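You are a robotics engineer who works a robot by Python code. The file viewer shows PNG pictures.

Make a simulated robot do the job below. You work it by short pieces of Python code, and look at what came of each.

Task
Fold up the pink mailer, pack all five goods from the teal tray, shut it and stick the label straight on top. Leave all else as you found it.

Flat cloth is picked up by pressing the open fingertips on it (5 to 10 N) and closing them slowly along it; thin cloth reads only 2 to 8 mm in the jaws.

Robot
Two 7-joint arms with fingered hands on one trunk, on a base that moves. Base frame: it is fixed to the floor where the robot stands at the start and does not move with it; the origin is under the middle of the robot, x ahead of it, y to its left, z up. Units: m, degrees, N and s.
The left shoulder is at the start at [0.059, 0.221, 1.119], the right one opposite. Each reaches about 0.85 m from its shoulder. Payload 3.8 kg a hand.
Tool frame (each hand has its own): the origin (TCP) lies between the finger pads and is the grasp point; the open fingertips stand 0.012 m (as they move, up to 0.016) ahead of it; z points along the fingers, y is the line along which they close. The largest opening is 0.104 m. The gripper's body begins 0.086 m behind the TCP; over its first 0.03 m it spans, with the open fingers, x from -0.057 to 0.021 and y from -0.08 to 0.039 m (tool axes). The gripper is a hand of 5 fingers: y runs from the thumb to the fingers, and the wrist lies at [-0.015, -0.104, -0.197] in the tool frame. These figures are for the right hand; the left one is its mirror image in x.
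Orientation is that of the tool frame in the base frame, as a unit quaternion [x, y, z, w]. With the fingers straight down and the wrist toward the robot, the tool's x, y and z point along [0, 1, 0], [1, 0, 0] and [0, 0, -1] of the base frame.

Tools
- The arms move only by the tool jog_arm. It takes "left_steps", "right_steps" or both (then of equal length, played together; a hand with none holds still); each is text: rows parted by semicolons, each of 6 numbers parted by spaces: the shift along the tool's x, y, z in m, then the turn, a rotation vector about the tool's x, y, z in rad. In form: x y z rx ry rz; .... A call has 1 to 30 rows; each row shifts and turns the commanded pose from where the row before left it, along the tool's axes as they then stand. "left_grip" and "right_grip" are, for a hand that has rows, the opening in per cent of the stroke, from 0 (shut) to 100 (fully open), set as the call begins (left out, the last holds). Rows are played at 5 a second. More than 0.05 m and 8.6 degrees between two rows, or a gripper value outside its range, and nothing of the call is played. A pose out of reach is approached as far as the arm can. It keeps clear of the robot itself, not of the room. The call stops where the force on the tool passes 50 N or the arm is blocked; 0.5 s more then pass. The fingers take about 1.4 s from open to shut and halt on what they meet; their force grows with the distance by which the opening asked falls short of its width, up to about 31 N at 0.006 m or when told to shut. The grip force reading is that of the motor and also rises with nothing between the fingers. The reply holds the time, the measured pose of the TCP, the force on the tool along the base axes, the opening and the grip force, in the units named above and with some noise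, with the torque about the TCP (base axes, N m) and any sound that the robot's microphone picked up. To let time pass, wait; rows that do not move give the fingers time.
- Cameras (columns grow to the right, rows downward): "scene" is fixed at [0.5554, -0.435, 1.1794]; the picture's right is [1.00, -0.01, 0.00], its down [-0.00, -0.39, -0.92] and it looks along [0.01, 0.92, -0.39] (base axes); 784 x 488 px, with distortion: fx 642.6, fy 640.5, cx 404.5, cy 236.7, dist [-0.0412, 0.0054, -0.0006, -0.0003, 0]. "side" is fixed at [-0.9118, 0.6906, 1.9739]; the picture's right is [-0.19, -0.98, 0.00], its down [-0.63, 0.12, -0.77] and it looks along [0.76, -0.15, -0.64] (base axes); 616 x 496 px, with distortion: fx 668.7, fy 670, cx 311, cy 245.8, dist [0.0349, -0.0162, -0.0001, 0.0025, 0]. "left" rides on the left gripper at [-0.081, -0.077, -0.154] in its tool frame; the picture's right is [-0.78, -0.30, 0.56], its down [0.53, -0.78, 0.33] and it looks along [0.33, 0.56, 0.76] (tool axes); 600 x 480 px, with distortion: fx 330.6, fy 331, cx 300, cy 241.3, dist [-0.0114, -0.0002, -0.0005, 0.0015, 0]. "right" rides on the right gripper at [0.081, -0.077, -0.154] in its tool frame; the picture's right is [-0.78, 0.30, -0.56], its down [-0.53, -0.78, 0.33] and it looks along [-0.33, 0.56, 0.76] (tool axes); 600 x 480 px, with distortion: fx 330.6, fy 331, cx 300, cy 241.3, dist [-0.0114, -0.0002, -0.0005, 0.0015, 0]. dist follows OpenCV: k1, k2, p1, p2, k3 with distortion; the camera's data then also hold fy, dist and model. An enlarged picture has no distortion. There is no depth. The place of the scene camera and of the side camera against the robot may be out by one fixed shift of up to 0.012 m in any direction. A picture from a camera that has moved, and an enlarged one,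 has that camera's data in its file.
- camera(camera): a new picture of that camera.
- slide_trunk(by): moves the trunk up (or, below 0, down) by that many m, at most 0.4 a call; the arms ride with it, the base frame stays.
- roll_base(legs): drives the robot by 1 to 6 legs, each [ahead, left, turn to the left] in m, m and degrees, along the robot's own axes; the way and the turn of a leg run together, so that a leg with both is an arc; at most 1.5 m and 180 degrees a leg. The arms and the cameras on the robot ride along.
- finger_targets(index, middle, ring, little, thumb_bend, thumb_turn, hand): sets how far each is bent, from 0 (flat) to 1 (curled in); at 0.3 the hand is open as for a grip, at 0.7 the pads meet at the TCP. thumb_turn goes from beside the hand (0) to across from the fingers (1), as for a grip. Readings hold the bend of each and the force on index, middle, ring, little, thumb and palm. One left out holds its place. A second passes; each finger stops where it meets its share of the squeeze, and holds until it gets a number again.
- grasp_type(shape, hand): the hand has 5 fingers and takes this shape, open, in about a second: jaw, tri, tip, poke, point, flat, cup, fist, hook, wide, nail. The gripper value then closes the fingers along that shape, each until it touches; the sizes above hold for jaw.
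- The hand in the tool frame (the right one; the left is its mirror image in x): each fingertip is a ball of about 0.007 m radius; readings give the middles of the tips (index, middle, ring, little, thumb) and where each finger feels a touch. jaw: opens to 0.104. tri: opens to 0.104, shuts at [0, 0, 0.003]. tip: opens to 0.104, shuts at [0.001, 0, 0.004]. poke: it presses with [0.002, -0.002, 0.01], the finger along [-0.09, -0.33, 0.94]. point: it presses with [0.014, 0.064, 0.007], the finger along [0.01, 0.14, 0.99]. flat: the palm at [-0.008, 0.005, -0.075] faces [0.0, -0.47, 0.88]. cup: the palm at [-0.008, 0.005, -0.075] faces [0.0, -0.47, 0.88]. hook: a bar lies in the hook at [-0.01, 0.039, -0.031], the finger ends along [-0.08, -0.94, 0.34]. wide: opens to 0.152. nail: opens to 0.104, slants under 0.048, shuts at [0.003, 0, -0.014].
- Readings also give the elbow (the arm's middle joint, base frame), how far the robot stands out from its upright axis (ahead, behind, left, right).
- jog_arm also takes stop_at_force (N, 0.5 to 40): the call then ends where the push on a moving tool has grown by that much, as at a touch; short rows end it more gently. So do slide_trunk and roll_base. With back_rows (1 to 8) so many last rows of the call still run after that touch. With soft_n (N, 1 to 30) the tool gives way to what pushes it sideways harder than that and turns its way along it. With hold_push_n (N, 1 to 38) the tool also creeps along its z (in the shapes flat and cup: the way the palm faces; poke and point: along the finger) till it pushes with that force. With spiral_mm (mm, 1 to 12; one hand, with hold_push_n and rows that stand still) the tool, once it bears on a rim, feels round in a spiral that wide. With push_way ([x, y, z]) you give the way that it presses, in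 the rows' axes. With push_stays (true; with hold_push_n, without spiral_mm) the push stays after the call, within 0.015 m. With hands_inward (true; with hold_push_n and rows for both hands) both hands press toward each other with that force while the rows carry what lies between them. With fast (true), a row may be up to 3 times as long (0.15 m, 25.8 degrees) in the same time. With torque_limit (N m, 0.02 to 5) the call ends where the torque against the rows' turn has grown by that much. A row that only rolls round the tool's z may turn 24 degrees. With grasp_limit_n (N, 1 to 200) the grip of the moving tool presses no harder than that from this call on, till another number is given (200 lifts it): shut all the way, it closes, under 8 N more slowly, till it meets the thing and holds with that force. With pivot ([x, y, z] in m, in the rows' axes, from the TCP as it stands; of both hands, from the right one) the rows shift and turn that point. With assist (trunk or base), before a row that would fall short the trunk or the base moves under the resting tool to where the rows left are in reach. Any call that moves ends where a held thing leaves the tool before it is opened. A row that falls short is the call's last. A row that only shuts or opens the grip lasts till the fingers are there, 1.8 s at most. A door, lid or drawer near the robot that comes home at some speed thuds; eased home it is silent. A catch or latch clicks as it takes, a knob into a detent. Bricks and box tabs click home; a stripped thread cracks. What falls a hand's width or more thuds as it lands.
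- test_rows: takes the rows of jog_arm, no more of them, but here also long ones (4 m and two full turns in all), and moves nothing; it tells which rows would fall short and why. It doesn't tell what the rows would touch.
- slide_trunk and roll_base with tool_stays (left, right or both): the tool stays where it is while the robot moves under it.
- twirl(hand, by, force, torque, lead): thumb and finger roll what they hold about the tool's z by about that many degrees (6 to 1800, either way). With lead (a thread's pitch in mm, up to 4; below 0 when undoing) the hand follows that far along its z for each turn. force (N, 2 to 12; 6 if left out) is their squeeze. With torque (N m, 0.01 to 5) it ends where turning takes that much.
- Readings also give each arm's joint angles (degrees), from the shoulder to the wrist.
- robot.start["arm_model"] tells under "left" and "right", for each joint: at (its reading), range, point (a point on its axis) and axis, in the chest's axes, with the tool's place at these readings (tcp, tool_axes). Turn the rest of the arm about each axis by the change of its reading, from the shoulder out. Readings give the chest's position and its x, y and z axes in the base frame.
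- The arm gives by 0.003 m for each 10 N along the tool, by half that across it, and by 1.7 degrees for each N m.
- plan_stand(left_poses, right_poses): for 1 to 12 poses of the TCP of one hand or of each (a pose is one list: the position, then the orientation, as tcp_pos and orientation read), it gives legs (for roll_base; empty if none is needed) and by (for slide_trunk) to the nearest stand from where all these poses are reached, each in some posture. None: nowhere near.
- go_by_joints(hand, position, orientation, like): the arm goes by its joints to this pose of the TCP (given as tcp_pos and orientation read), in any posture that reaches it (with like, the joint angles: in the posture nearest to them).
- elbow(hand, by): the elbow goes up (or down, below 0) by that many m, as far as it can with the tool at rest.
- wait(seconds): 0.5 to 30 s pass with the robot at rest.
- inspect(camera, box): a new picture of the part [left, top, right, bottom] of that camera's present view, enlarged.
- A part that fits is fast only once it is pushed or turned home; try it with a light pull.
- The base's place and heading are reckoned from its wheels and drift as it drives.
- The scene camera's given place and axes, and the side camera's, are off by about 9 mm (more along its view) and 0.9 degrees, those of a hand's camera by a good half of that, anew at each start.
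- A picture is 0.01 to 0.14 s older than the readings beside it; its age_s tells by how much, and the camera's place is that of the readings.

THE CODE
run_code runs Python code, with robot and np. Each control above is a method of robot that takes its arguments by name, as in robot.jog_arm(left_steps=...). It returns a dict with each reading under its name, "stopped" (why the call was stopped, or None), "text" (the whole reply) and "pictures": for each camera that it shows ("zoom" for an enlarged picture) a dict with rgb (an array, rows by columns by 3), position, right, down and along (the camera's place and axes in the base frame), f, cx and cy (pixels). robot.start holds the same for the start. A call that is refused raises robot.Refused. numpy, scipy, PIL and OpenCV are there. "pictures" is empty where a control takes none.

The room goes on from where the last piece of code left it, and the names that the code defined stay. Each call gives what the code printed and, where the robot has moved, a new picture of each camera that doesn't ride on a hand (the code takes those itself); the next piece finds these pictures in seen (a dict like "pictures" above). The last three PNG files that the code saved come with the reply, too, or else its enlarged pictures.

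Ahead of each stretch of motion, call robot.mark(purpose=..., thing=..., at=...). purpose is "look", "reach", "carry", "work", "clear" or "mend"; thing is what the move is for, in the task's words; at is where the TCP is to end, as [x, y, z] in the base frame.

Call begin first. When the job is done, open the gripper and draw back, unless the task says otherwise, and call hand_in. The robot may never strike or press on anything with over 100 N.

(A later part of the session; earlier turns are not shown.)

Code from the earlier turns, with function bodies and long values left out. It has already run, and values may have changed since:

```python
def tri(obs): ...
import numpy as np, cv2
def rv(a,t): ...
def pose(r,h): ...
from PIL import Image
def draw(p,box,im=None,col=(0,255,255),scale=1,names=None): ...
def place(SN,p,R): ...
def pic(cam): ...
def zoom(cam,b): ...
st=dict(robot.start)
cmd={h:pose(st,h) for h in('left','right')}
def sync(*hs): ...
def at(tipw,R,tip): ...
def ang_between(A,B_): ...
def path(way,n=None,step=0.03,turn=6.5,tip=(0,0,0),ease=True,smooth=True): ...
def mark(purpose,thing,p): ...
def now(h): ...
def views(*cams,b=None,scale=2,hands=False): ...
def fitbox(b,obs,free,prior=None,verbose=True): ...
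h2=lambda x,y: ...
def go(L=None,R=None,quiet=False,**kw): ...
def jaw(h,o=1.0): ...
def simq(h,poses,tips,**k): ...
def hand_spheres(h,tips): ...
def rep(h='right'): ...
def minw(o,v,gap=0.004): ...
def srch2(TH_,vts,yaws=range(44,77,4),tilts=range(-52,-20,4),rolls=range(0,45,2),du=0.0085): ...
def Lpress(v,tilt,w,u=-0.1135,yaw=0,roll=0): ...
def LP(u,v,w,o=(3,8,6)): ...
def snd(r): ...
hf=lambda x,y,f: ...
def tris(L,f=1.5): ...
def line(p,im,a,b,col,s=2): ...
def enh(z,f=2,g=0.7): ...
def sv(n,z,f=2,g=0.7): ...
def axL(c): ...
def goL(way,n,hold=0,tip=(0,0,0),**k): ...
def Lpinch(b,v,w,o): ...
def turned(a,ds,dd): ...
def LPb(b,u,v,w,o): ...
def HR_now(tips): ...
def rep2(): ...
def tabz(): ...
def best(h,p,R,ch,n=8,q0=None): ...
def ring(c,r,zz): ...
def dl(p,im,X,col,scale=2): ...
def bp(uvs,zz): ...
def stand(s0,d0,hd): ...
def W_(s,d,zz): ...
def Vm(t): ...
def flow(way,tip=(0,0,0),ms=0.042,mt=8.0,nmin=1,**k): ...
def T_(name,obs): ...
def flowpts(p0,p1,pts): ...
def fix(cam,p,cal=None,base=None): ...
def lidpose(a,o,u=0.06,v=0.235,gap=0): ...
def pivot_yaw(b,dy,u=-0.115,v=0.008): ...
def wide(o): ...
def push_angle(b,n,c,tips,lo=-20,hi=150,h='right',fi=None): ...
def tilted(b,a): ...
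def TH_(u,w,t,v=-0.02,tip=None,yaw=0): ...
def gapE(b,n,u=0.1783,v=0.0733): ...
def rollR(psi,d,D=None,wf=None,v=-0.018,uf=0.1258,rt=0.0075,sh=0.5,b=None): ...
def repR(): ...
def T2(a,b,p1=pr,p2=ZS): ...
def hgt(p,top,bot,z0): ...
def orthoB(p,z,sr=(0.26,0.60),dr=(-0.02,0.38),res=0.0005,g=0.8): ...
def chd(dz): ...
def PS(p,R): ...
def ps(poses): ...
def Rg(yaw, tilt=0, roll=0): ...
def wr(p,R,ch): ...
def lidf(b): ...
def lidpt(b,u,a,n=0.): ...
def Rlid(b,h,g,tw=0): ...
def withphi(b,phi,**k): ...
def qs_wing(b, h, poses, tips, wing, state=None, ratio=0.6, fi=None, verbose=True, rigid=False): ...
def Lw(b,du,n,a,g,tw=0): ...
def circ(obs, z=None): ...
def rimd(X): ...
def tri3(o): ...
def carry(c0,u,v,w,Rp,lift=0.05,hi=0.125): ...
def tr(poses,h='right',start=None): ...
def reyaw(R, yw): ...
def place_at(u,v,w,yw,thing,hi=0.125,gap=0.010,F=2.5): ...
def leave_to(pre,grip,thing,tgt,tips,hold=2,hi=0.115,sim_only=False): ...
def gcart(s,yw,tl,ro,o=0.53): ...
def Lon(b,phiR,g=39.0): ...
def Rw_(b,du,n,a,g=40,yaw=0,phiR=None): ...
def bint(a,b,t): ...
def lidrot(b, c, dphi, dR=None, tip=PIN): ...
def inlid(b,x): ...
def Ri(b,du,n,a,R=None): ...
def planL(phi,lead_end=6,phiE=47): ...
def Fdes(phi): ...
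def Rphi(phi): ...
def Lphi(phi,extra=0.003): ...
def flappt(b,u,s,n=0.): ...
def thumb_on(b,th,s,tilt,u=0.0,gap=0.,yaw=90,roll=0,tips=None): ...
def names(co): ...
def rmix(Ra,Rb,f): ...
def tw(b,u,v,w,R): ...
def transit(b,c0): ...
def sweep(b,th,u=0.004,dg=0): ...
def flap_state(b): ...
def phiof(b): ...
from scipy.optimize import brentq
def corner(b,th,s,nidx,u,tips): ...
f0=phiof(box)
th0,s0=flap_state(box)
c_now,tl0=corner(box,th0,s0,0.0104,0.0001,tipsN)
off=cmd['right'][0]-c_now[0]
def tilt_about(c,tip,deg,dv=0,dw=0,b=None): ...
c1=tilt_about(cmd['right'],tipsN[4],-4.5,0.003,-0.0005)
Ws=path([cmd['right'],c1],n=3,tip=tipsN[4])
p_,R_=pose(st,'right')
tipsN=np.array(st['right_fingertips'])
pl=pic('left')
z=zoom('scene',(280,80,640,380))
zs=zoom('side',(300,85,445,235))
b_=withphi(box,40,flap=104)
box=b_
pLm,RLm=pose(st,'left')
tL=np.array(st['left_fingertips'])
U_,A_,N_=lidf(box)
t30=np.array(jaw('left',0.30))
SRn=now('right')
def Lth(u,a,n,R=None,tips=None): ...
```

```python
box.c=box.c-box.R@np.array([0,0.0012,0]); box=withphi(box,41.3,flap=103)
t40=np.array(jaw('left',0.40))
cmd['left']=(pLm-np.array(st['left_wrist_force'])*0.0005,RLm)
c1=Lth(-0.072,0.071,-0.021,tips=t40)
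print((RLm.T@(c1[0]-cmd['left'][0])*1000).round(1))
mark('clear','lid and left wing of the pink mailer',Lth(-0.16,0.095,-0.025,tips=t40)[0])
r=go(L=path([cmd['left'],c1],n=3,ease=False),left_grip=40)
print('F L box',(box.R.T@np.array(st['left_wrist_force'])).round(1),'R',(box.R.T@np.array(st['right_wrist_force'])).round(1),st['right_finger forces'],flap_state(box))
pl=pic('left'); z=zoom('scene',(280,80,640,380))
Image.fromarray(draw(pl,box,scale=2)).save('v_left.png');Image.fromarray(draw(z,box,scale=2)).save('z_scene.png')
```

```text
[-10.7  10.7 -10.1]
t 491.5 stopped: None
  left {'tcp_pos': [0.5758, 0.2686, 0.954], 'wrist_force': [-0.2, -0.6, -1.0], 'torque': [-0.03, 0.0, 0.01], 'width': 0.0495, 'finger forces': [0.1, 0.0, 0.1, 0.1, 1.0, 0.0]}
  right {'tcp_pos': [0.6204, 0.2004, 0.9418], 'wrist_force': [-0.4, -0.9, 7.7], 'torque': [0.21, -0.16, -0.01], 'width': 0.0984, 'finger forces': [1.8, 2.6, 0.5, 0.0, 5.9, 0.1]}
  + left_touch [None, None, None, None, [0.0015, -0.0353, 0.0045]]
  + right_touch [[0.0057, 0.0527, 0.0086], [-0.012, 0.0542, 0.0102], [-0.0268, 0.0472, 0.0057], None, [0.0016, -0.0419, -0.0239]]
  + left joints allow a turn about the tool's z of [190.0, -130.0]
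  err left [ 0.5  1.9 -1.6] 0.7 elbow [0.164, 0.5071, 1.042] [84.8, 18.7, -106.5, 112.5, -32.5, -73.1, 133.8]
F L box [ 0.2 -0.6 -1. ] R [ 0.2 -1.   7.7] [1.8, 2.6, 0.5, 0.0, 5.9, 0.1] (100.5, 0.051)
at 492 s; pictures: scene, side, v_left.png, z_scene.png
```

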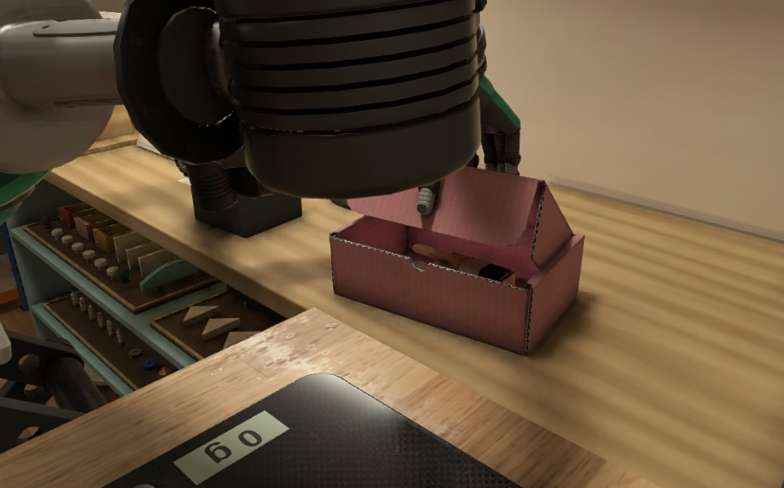

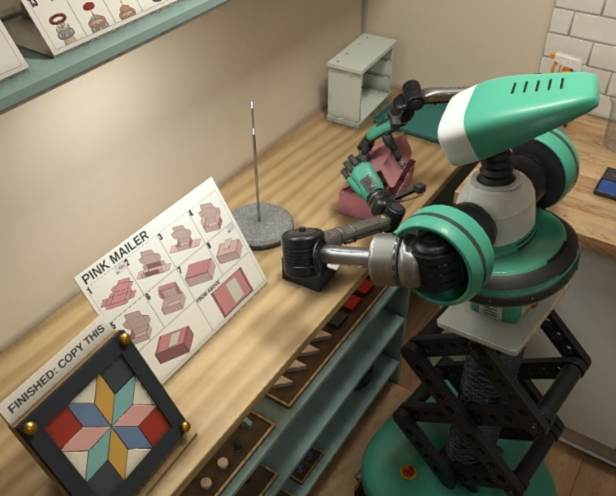

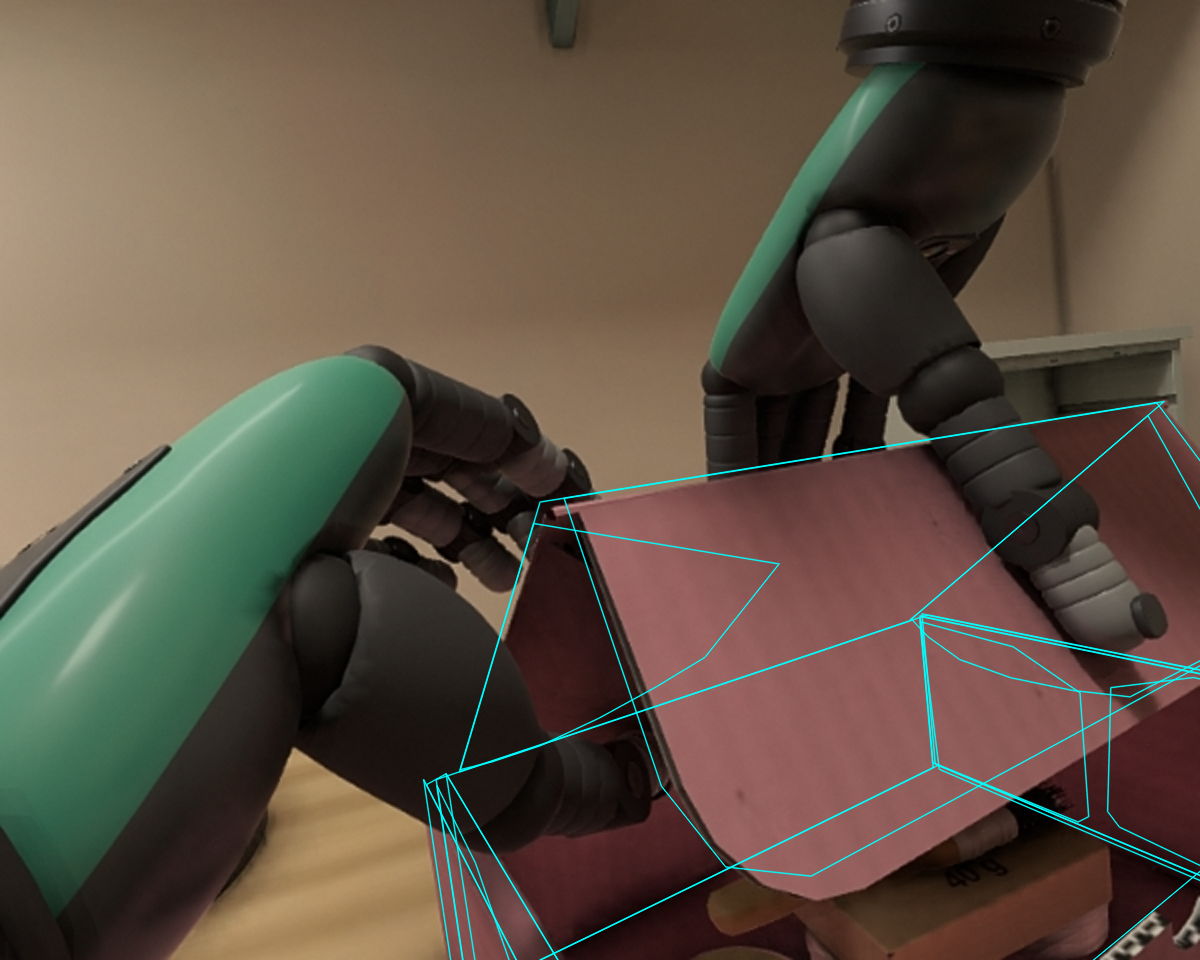

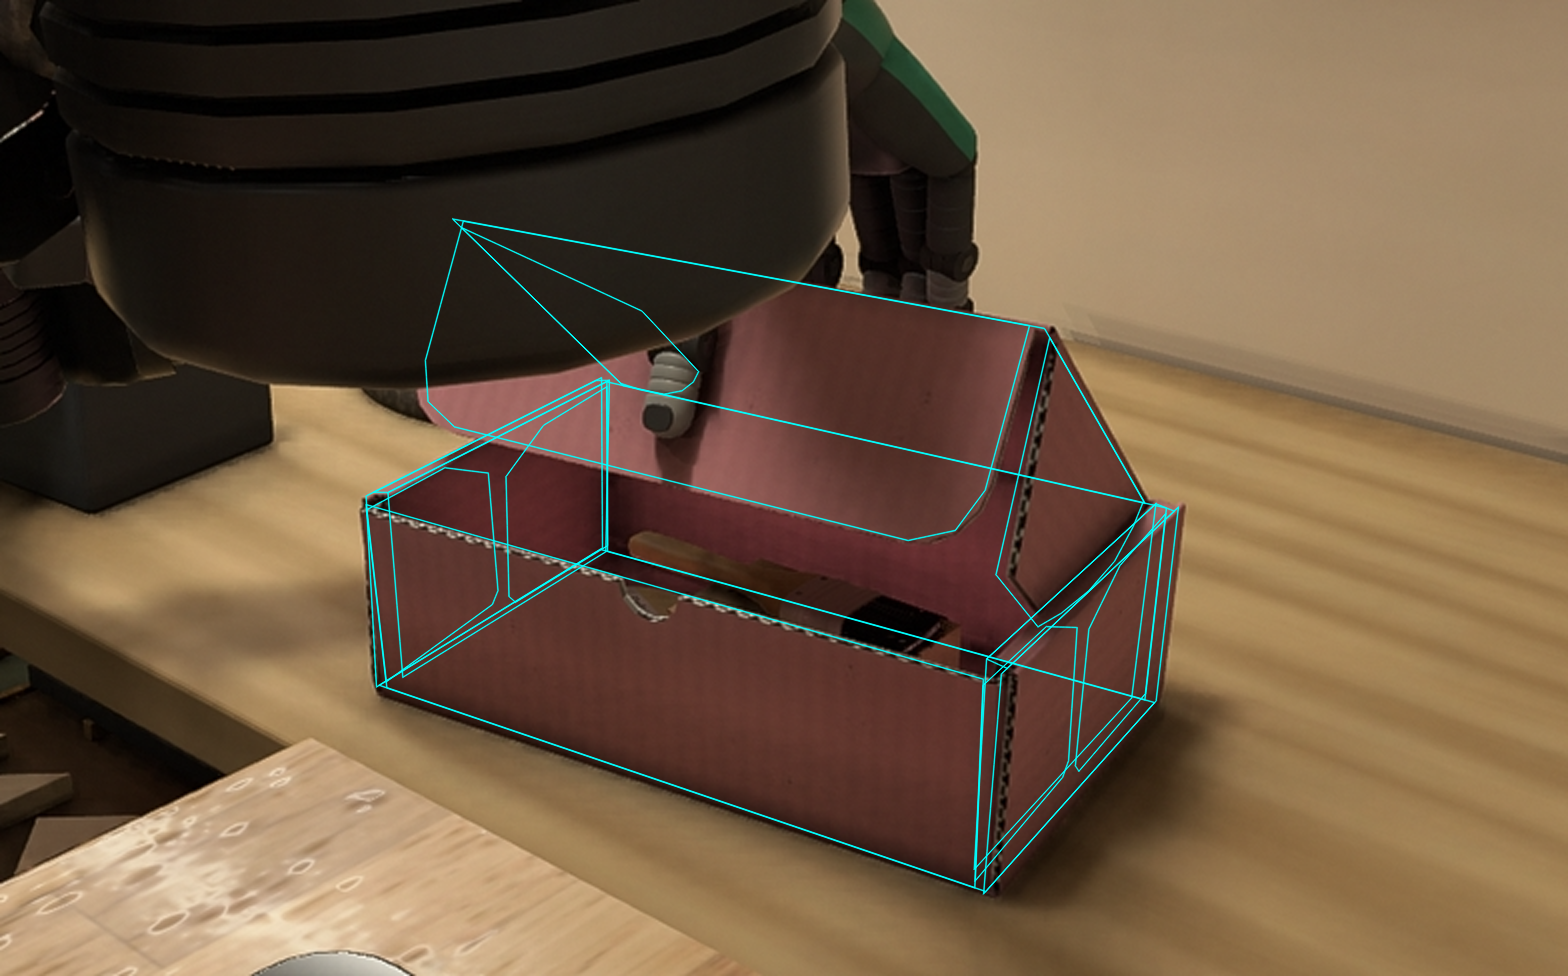

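```python
sync('left'); RLm=cmd['left'][1]
tL=np.array(st['left_fingertips']); print(inlid(box,cmd['left'][0]+RLm@tL[4]).round(4))
box=withphi(box,40.8,flap=100)
wy=[cmd['left']]+[Lth(u,a,n,tips=t40) for u,a,n in[(-0.079,0.077,-0.027),(-0.090,0.084,-0.032),(-0.104,0.088,-0.034),(-0.122,0.090,-0.033),(-0.150,0.094,-0.026)]]
Wl=flow(wy,tip=t40[4],ms=0.016)
_=simq('left',Wl,t40,box=box,other=now('right'),thr=0.012,skip=('wL',))
r=go(L=Wl)
print('F L box',(box.R.T@np.array(st['left_wrist_force'])).round(1),'R',(box.R.T@np.array(st['right_wrist_force'])).round(1),st['right_finger forces'],flap_state(box))
box.a['wL']=92
pl=pic('left'); z=zoom('scene',(280,80,640,380)); zs=zoom('side',(300,85,445,235))
Image.fromarray(draw(pl,box,scale=2)).save('v_left.png');Image.fromarray(draw(z,box,scale=2)).save('z_scene.png'); Image.fromarray(draw(zs,box,scale=2)).save('z_side.png')
```

```text
[-0.0794  0.0686 -0.0321]
   6   ('q', [87.0, 33.0, -110.0, 129.0, -36.0, -76.0, 133.0], 'elb', [-0.62, -0.02, 0.23])
t 494.3 stopped: None
  left {'tcp_pos': [0.4997, 0.2943, 0.967], 'wrist_force': [0.8, -0.8, 0.7], 'torque': [-0.02, 0.03, 0.0], 'width': 0.0411, 'finger forces': [0.0, 0.0, 0.0, 0.0, 0.0, 0.1]}
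  right {'tcp_pos': [0.6204, 0.2005, 0.9416], 'wrist_force': [-1.0, -1.3, 7.0], 'torque': [0.28, -0.19, 0.01], 'width': 0.0948, 'finger forces': [2.7, 3.0, 0.2, 0.0, 7.1, 0.0]}
  + right_touch [[0.0063, 0.0522, 0.0083], [-0.0131, 0.0547, 0.0106], None, None, [0.0024, -0.0409, -0.0268]]
  + left joints allow a turn about the tool's z of [200.0, -110.0]
  err left [ 0.2 -0.1  1. ] 0.0 elbow [0.1078, 0.5441, 1.0539] [87.2, 32.6, -109.9, 130.0, -35.6, -76.6, 132.3]
F L box [ 1.1 -0.2  0.7] R [-0.1 -1.6  7. ] [2.7, 3.0, 0.2, 0.0, 7.1, 0.0] (106.3, 0.0482)
at 494 s; pictures: scene, side, v_left.png, z_scene.png, z_side.png
```

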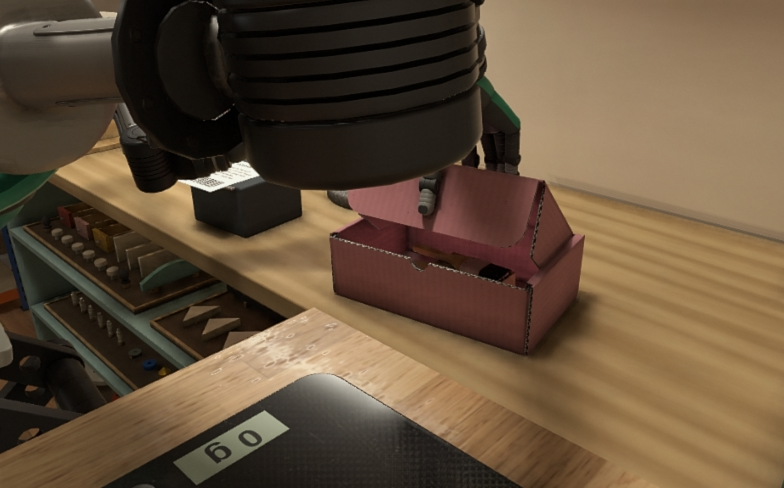

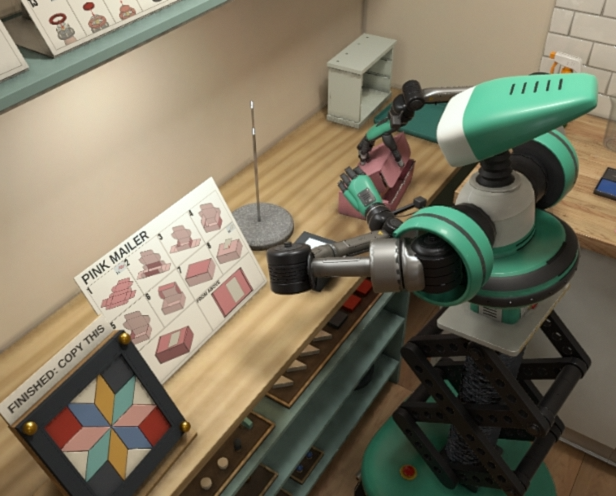

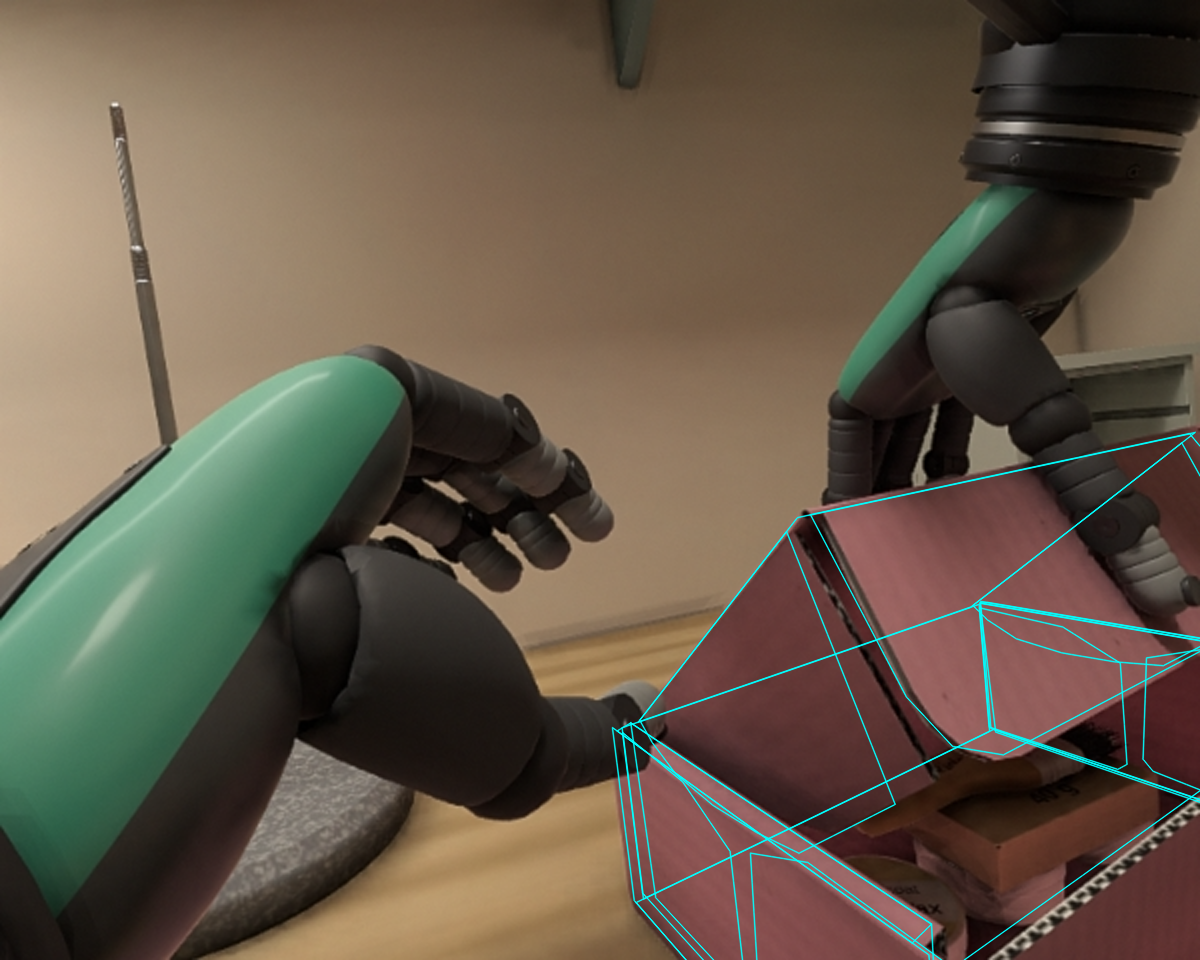

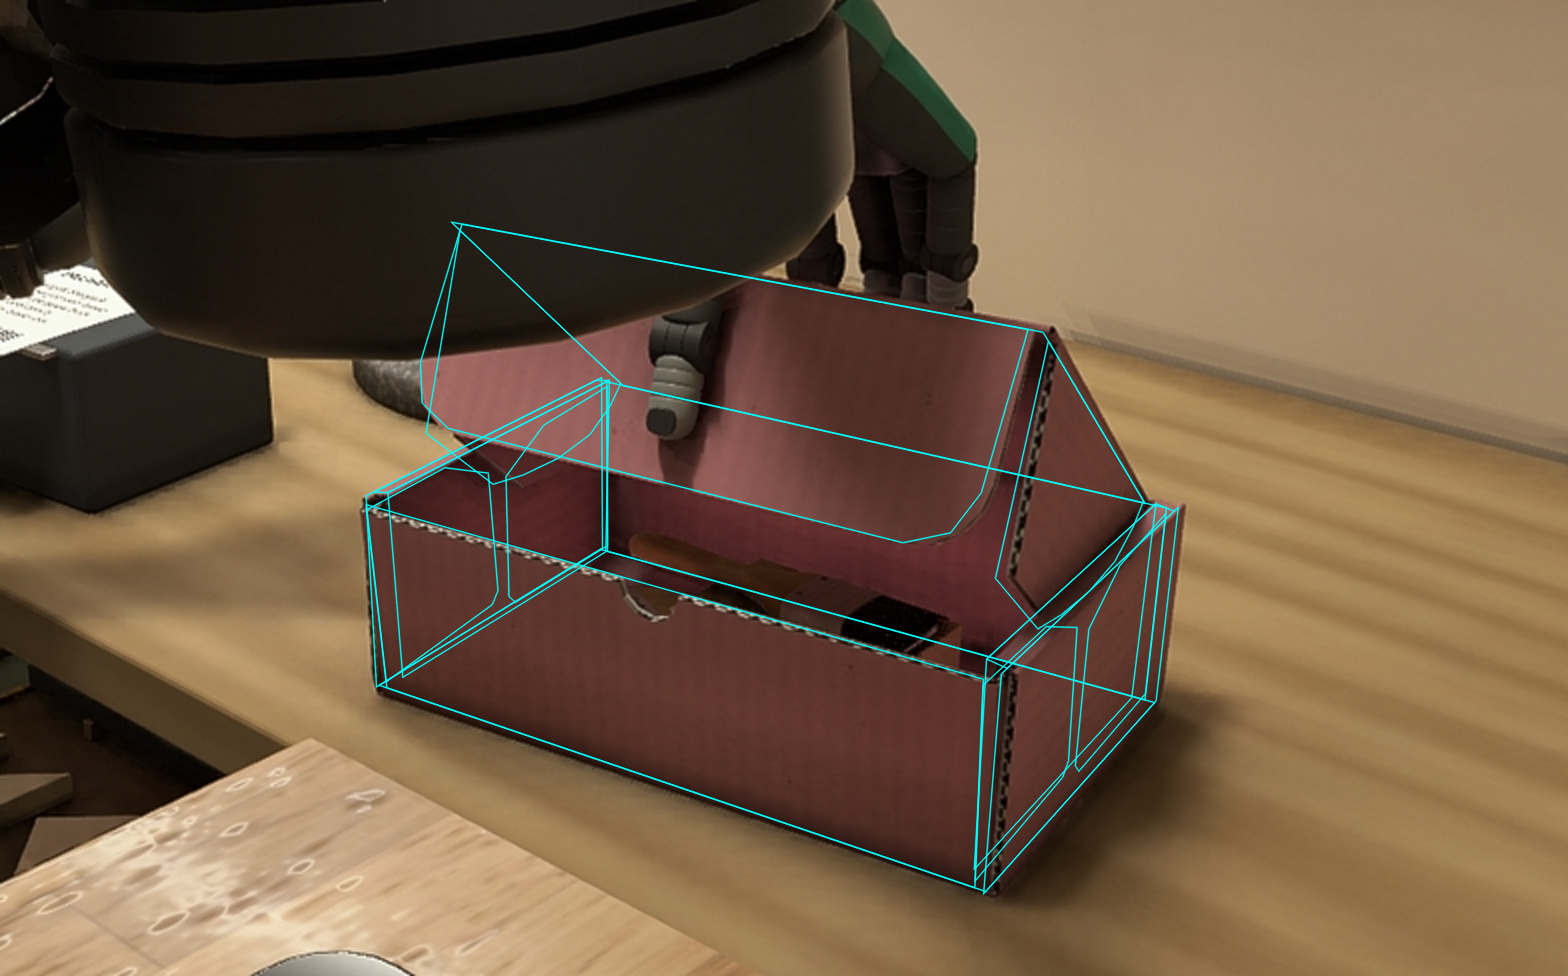

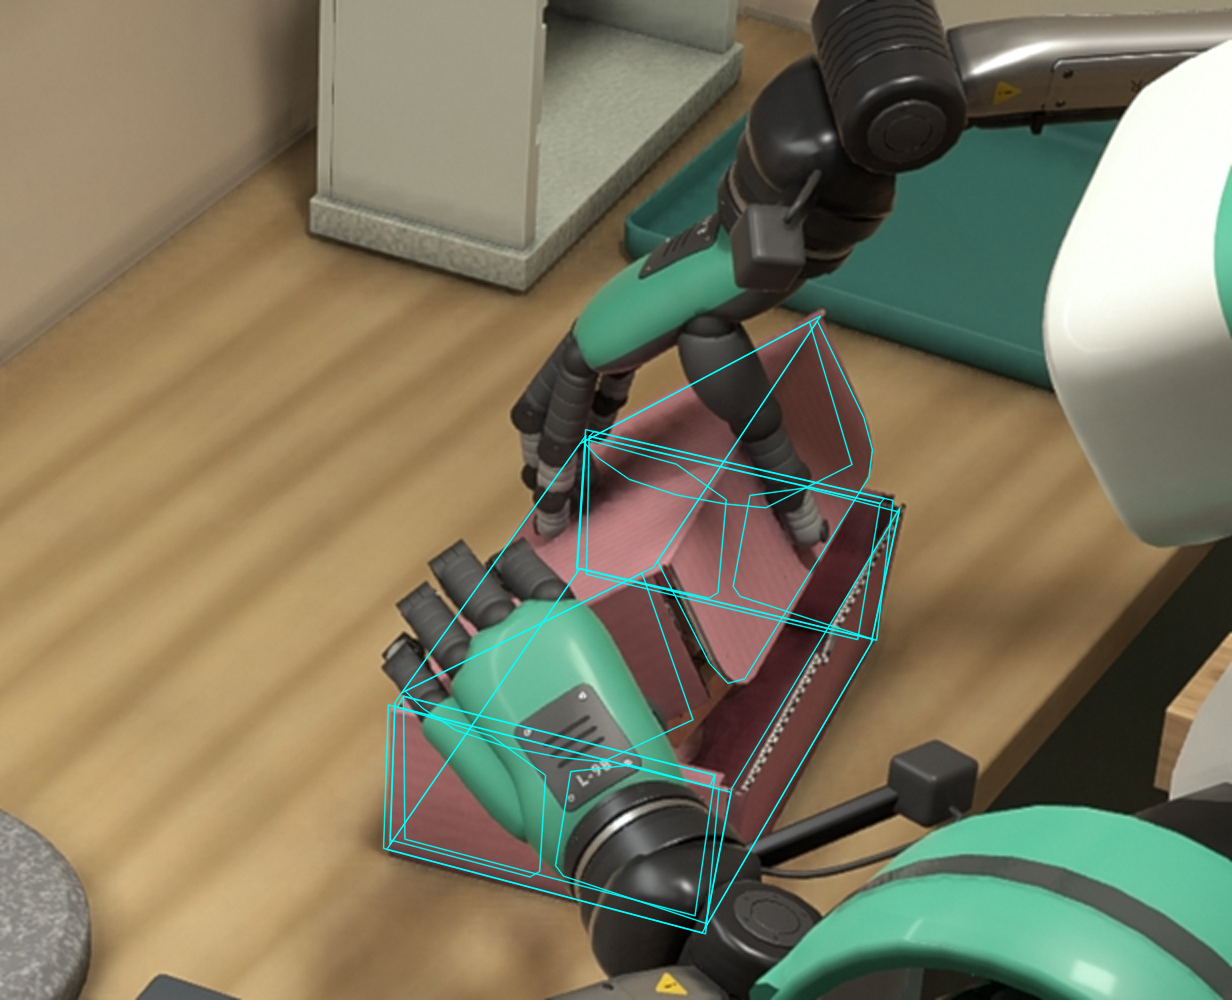

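```python
zl_=zoom('left',(380,230,600,480)); Image.fromarray(enh(zl_,2,0.55)).save('a.png'); 
zs=zoom('side',(345,135,425,215)); Image.fromarray(enh(zs,2,0.7)).save('b.png')
z=zoom('scene',(320,150,600,370)); Image.fromarray(enh(z,2,0.6)).save('c.png')
print(zl_['rgb'].shape,zs['rgb'].shape,z['rgb'].shape)
```

```text
(479, 600, 3) (500, 616, 3) (488, 784, 3)
at 494 s; pictures: a.png, b.png, c.png
```

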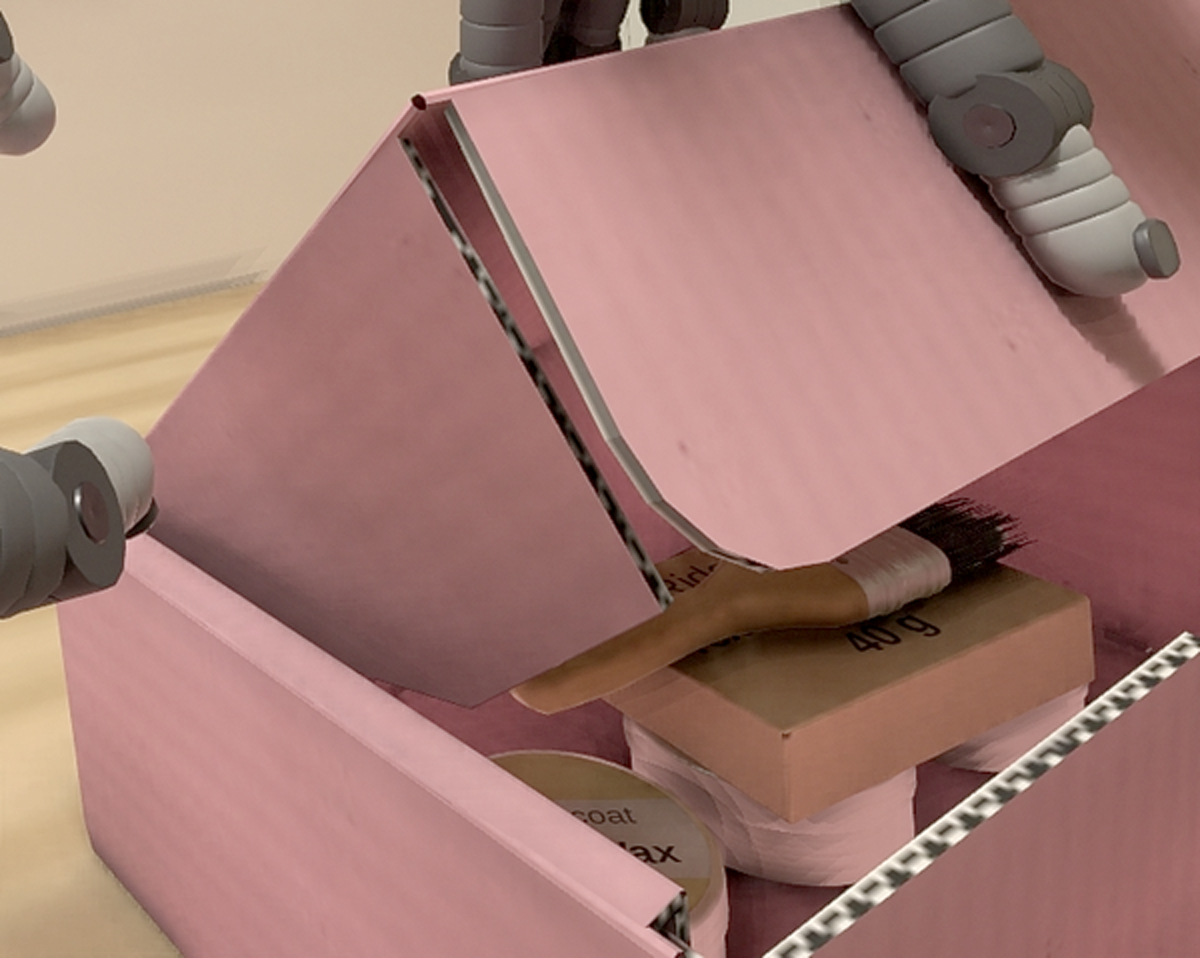

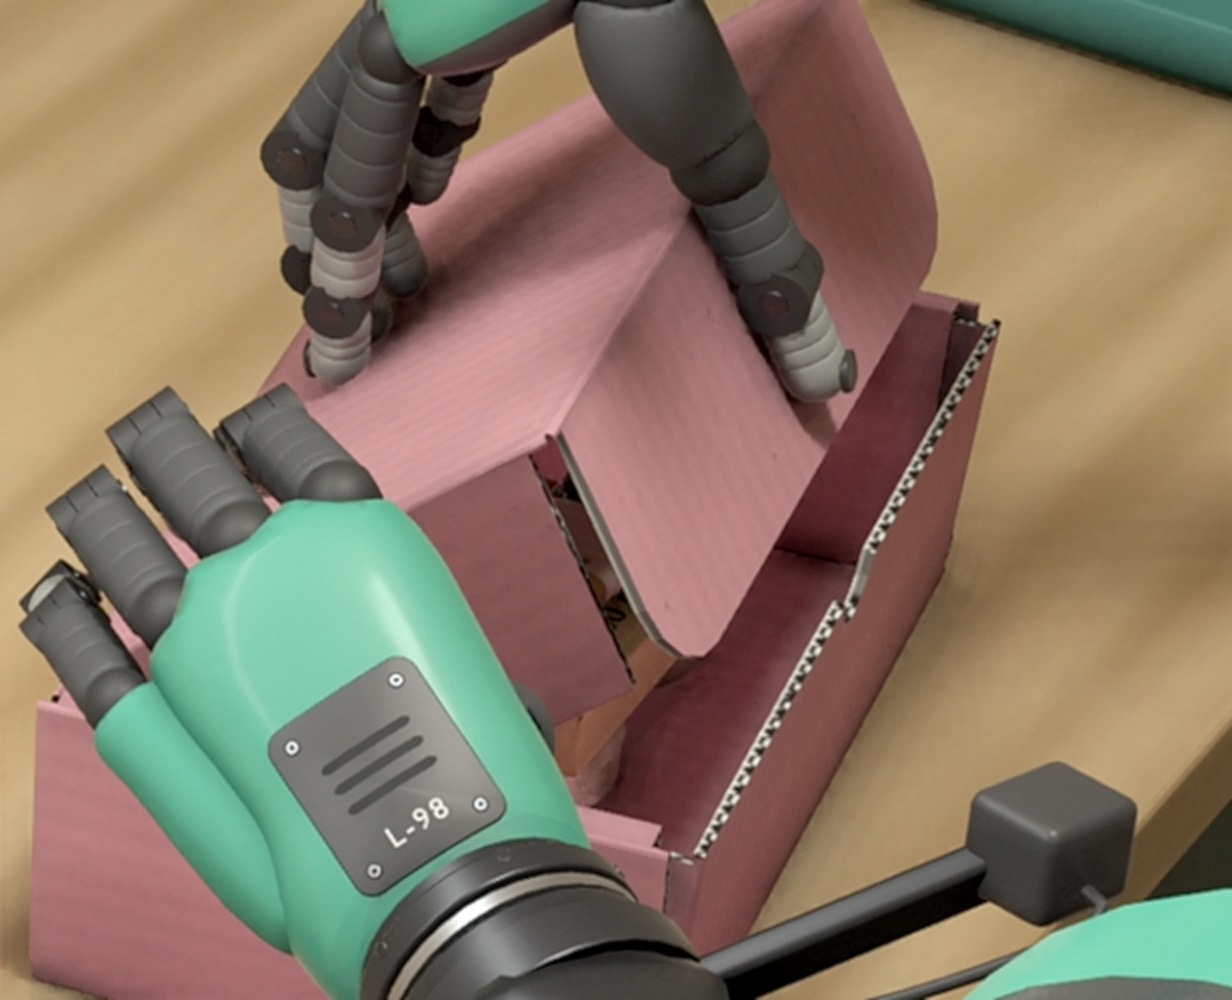

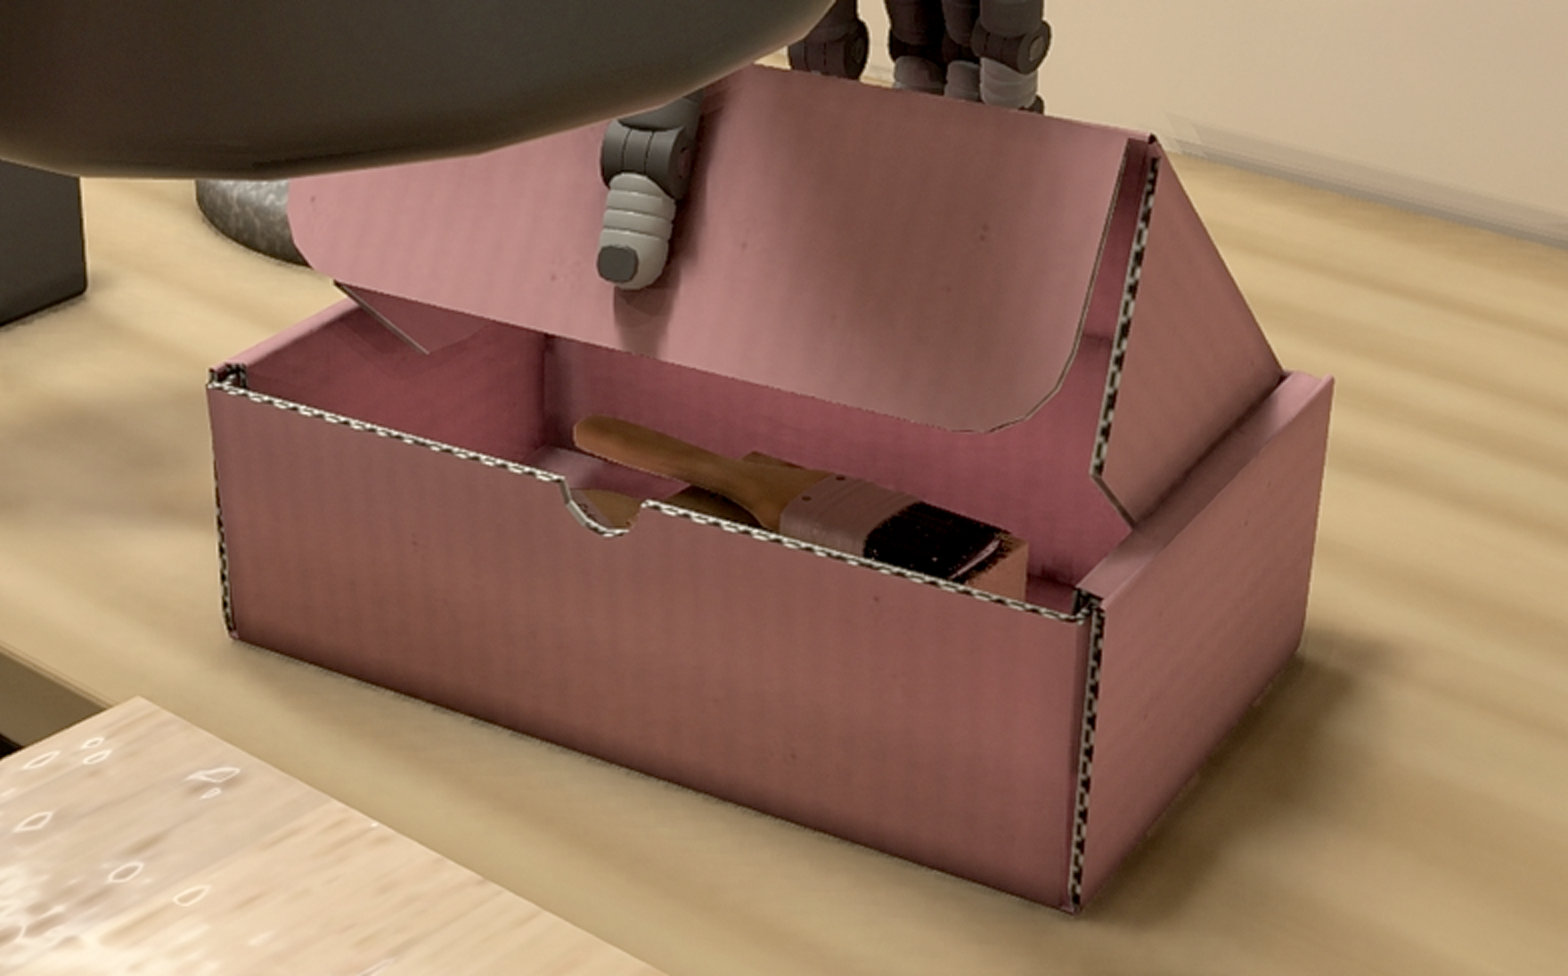

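```python
obs=[(zl_,h2(419,101),'lid',(-105,279),-1.5),(zl_,h2(665,607),'wL',(-170,249),-1.5),(zl_,h2(470,707),'wL',(-170,201),-3),(zl_,h2(828,560),'flap',(-82,345),-3),
 (zs,h2(550,435),'lid',(-105,279),-1.5),(zs,h2(700,857),'F',(-113,-142),-1.5),(zs,h2(995,322),'F',(113,-142),-1.5),(zs,h2(632,683),'wL',(-170,249),-1.5),(zs,h2(30,975),'floor',(-117,71),-3),(zs,h2(718,642),'flap',(-82,345),-3),
 (z,h2(1152,137),'lid',(105,279),-1.5),(z,h2(1095,478),'wR',(170,249),-1.5),(z,h2(428,352),'wL',(-170,201),-1.5),(z,h2(210,383),'F',(-113,-142),-1.5),(z,h2(1083,620),'F',(113,-142),-1.5),(z,h2(1075,912),'floor',(117,-71),-3),(z,h2(232,638),'floor',(-117,-71),-3),(z,h2(1333,378),'B',(117,142),-3),(z,h2(955,430),'flap',(82,345),-3)]
box=fitbox(box.copy(wL=103),obs,['x','y','yaw','lid','flap','wL','wR','F']); print(phiof(box))
Hh=box.inv(lidpt(box,0,0,-0.0015))[0]
tipo=box.inv(box.pt('flap',0,0.3515,-0.003))[0]; Fi=box.inv(box.pt('F',0,-0.1447,0))[0]
print('hinge',Hh.round(4),'tip outer',tipo.round(4),'r',np.linalg.norm((tipo-Hh)[1:]).round(4),'wall inner top',Fi.round(4),np.linalg.norm((Fi-Hh)[1:]).round(4))
print('wing tip inner',box.inv(box.pt('wL',-0.1732,0.2537,0)).round(4))
x=tri([(zl_,h2(513,692)),(z,h2(573,432))]); print('brush end',box.inv(x[0] if isinstance(x,tuple) else x))
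```

```text
fit [0.6264 0.2076 0.8243] -33.68 [0. 0. 0.] {'B': 90.0, 'lid': 49.6, 'wL': 104.6, 'eBL': 90.0, 'F': 84.5, 'eFL': 90.0, 'eFR': 89.0, 'wR': 90.2, 'oL': 90.0, 'sL': 78.0, 'iL': 102.0, 'eBR': 89.0, 'oR': 90.0, 'flap': 100.9, 'sR': 80.0, 'iR': 100.0} res mm [ 0.5 -0.5  0.9  0.2 -0.1  0.8  0.7  0.  -2.  -1.1 -0.4 -1.2 -0.6 -0.5 -1.2  0.2 -0.6  1.  -0.4  0.1  0.1 -0.6 -0.1  0.5  0.7  1.6 -0.4  0.7 -2.3  0.   0.7  1.6 -1.   0.6 -0.2 -0.3  1.   0.1]
40.42778559806945
hinge [0.     0.0708 0.0739] tip outer [ 0.     -0.0709  0.1057] r 0.1453 wall inner top [ 0.     -0.0779  0.0736] 0.1488
wing tip inner [[-0.0902 -0.0537  0.0958]]
brush end [[-0.0605  0.0048  0.0425]]
at 494 s; pictures: none, as the robot has not moved
```

```python
f0=phiof(box); p_,R_=pose(st,'right'); tipsN=np.array(st['right_fingertips'])
print('thumb',box.inv(p_+R_@tipsN[4]).round(4),'idx',inlid(box,p_+R_@tipsN[0]).round(4))
cR0=cmd['right']
def Rdownphi(f,c=None,fr=None): return lidrot(box,c or cR0,f-(fr or f0),tip=np.zeros(3))
Ws=[Rdownphi(f) for f in(38.8,36.3,33.5,31.2,30)]
Wall=Ws+[Rdownphi(f) for f in(26,22)]
print(tr(Wall,'right'))
_=simq('right',Wall,tipsN,box=[withphi(box,f) for f in(38.8,36.3,33.5,31.2,30,26,22)],other=now('left'),thr=0.01,skip=('lid','flap'))
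mark('work','lid and front flap of the pink mailer',Wall[-1][0])
r=go(R=Ws,right_grip=86)
print('R',(box.R.T@np.array(st['right_wrist_force'])).round(1),st['right_finger forces'])
b_=withphi(box,30,flap=103)
zl_=zoom('left',(380,230,600,480)); Image.fromarray(draw(zl_,b_,scale=2)).save('a.png'); 
zs=zoom('side',(345,135,425,215)); Image.fromarray(draw(zs,b_,scale=2)).save('b.png')
z=zoom('scene',(320,150,600,370)); Image.fromarray(draw(z,b_,scale=2)).save('c.png')
```

```text
thumb [[-0.0029 -0.0639  0.1248]] idx [-0.0057  0.0391  0.0034]
OK
   6  thumb/F:1 ('q', [109.0, 84.0, -104.0, 131.0, -121.0, 50.0, -137.0], 'elb', [0.15, -0.44, 0.3])
t 495.6 stopped: None
  left {'tcp_pos': [0.4999, 0.2928, 0.9672], 'wrist_force': [0.0, -0.3, -0.4], 'torque': [-0.01, 0.01, 0.0], 'width': 0.0411, 'finger forces': [0.0, 0.0, 0.0, 0.0, 0.1, 0.0]}
  right {'tcp_pos': [0.6173, 0.1965, 0.9276], 'wrist_force': [-1.7, -1.8, 7.3], 'torque': [0.22, -0.21, -0.02], 'width': 0.0943, 'finger forces': [2.5, 3.3, 0.0, 0.1, 6.5, 0.0]}
  + right_touch [[0.006, 0.0524, 0.0078], [-0.0128, 0.0555, 0.0098], None, None, [0.0023, -0.04, -0.027]]
  + right joints allow a turn about the tool's z of [330.0, -20.0]
  err right [ 0.6 -0.6  2.3] 0.7 elbow [0.5262, -0.2229, 1.1324] [111.6, 78.9, -101.5, 126.4, -109.5, 58.3, -142.0]
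R [-0.4 -2.4  7.3] [2.5, 3.3, 0.0, 0.1, 6.5, 0.0]
at 496 s; pictures: scene, side, a.png, b.png, c.png
```

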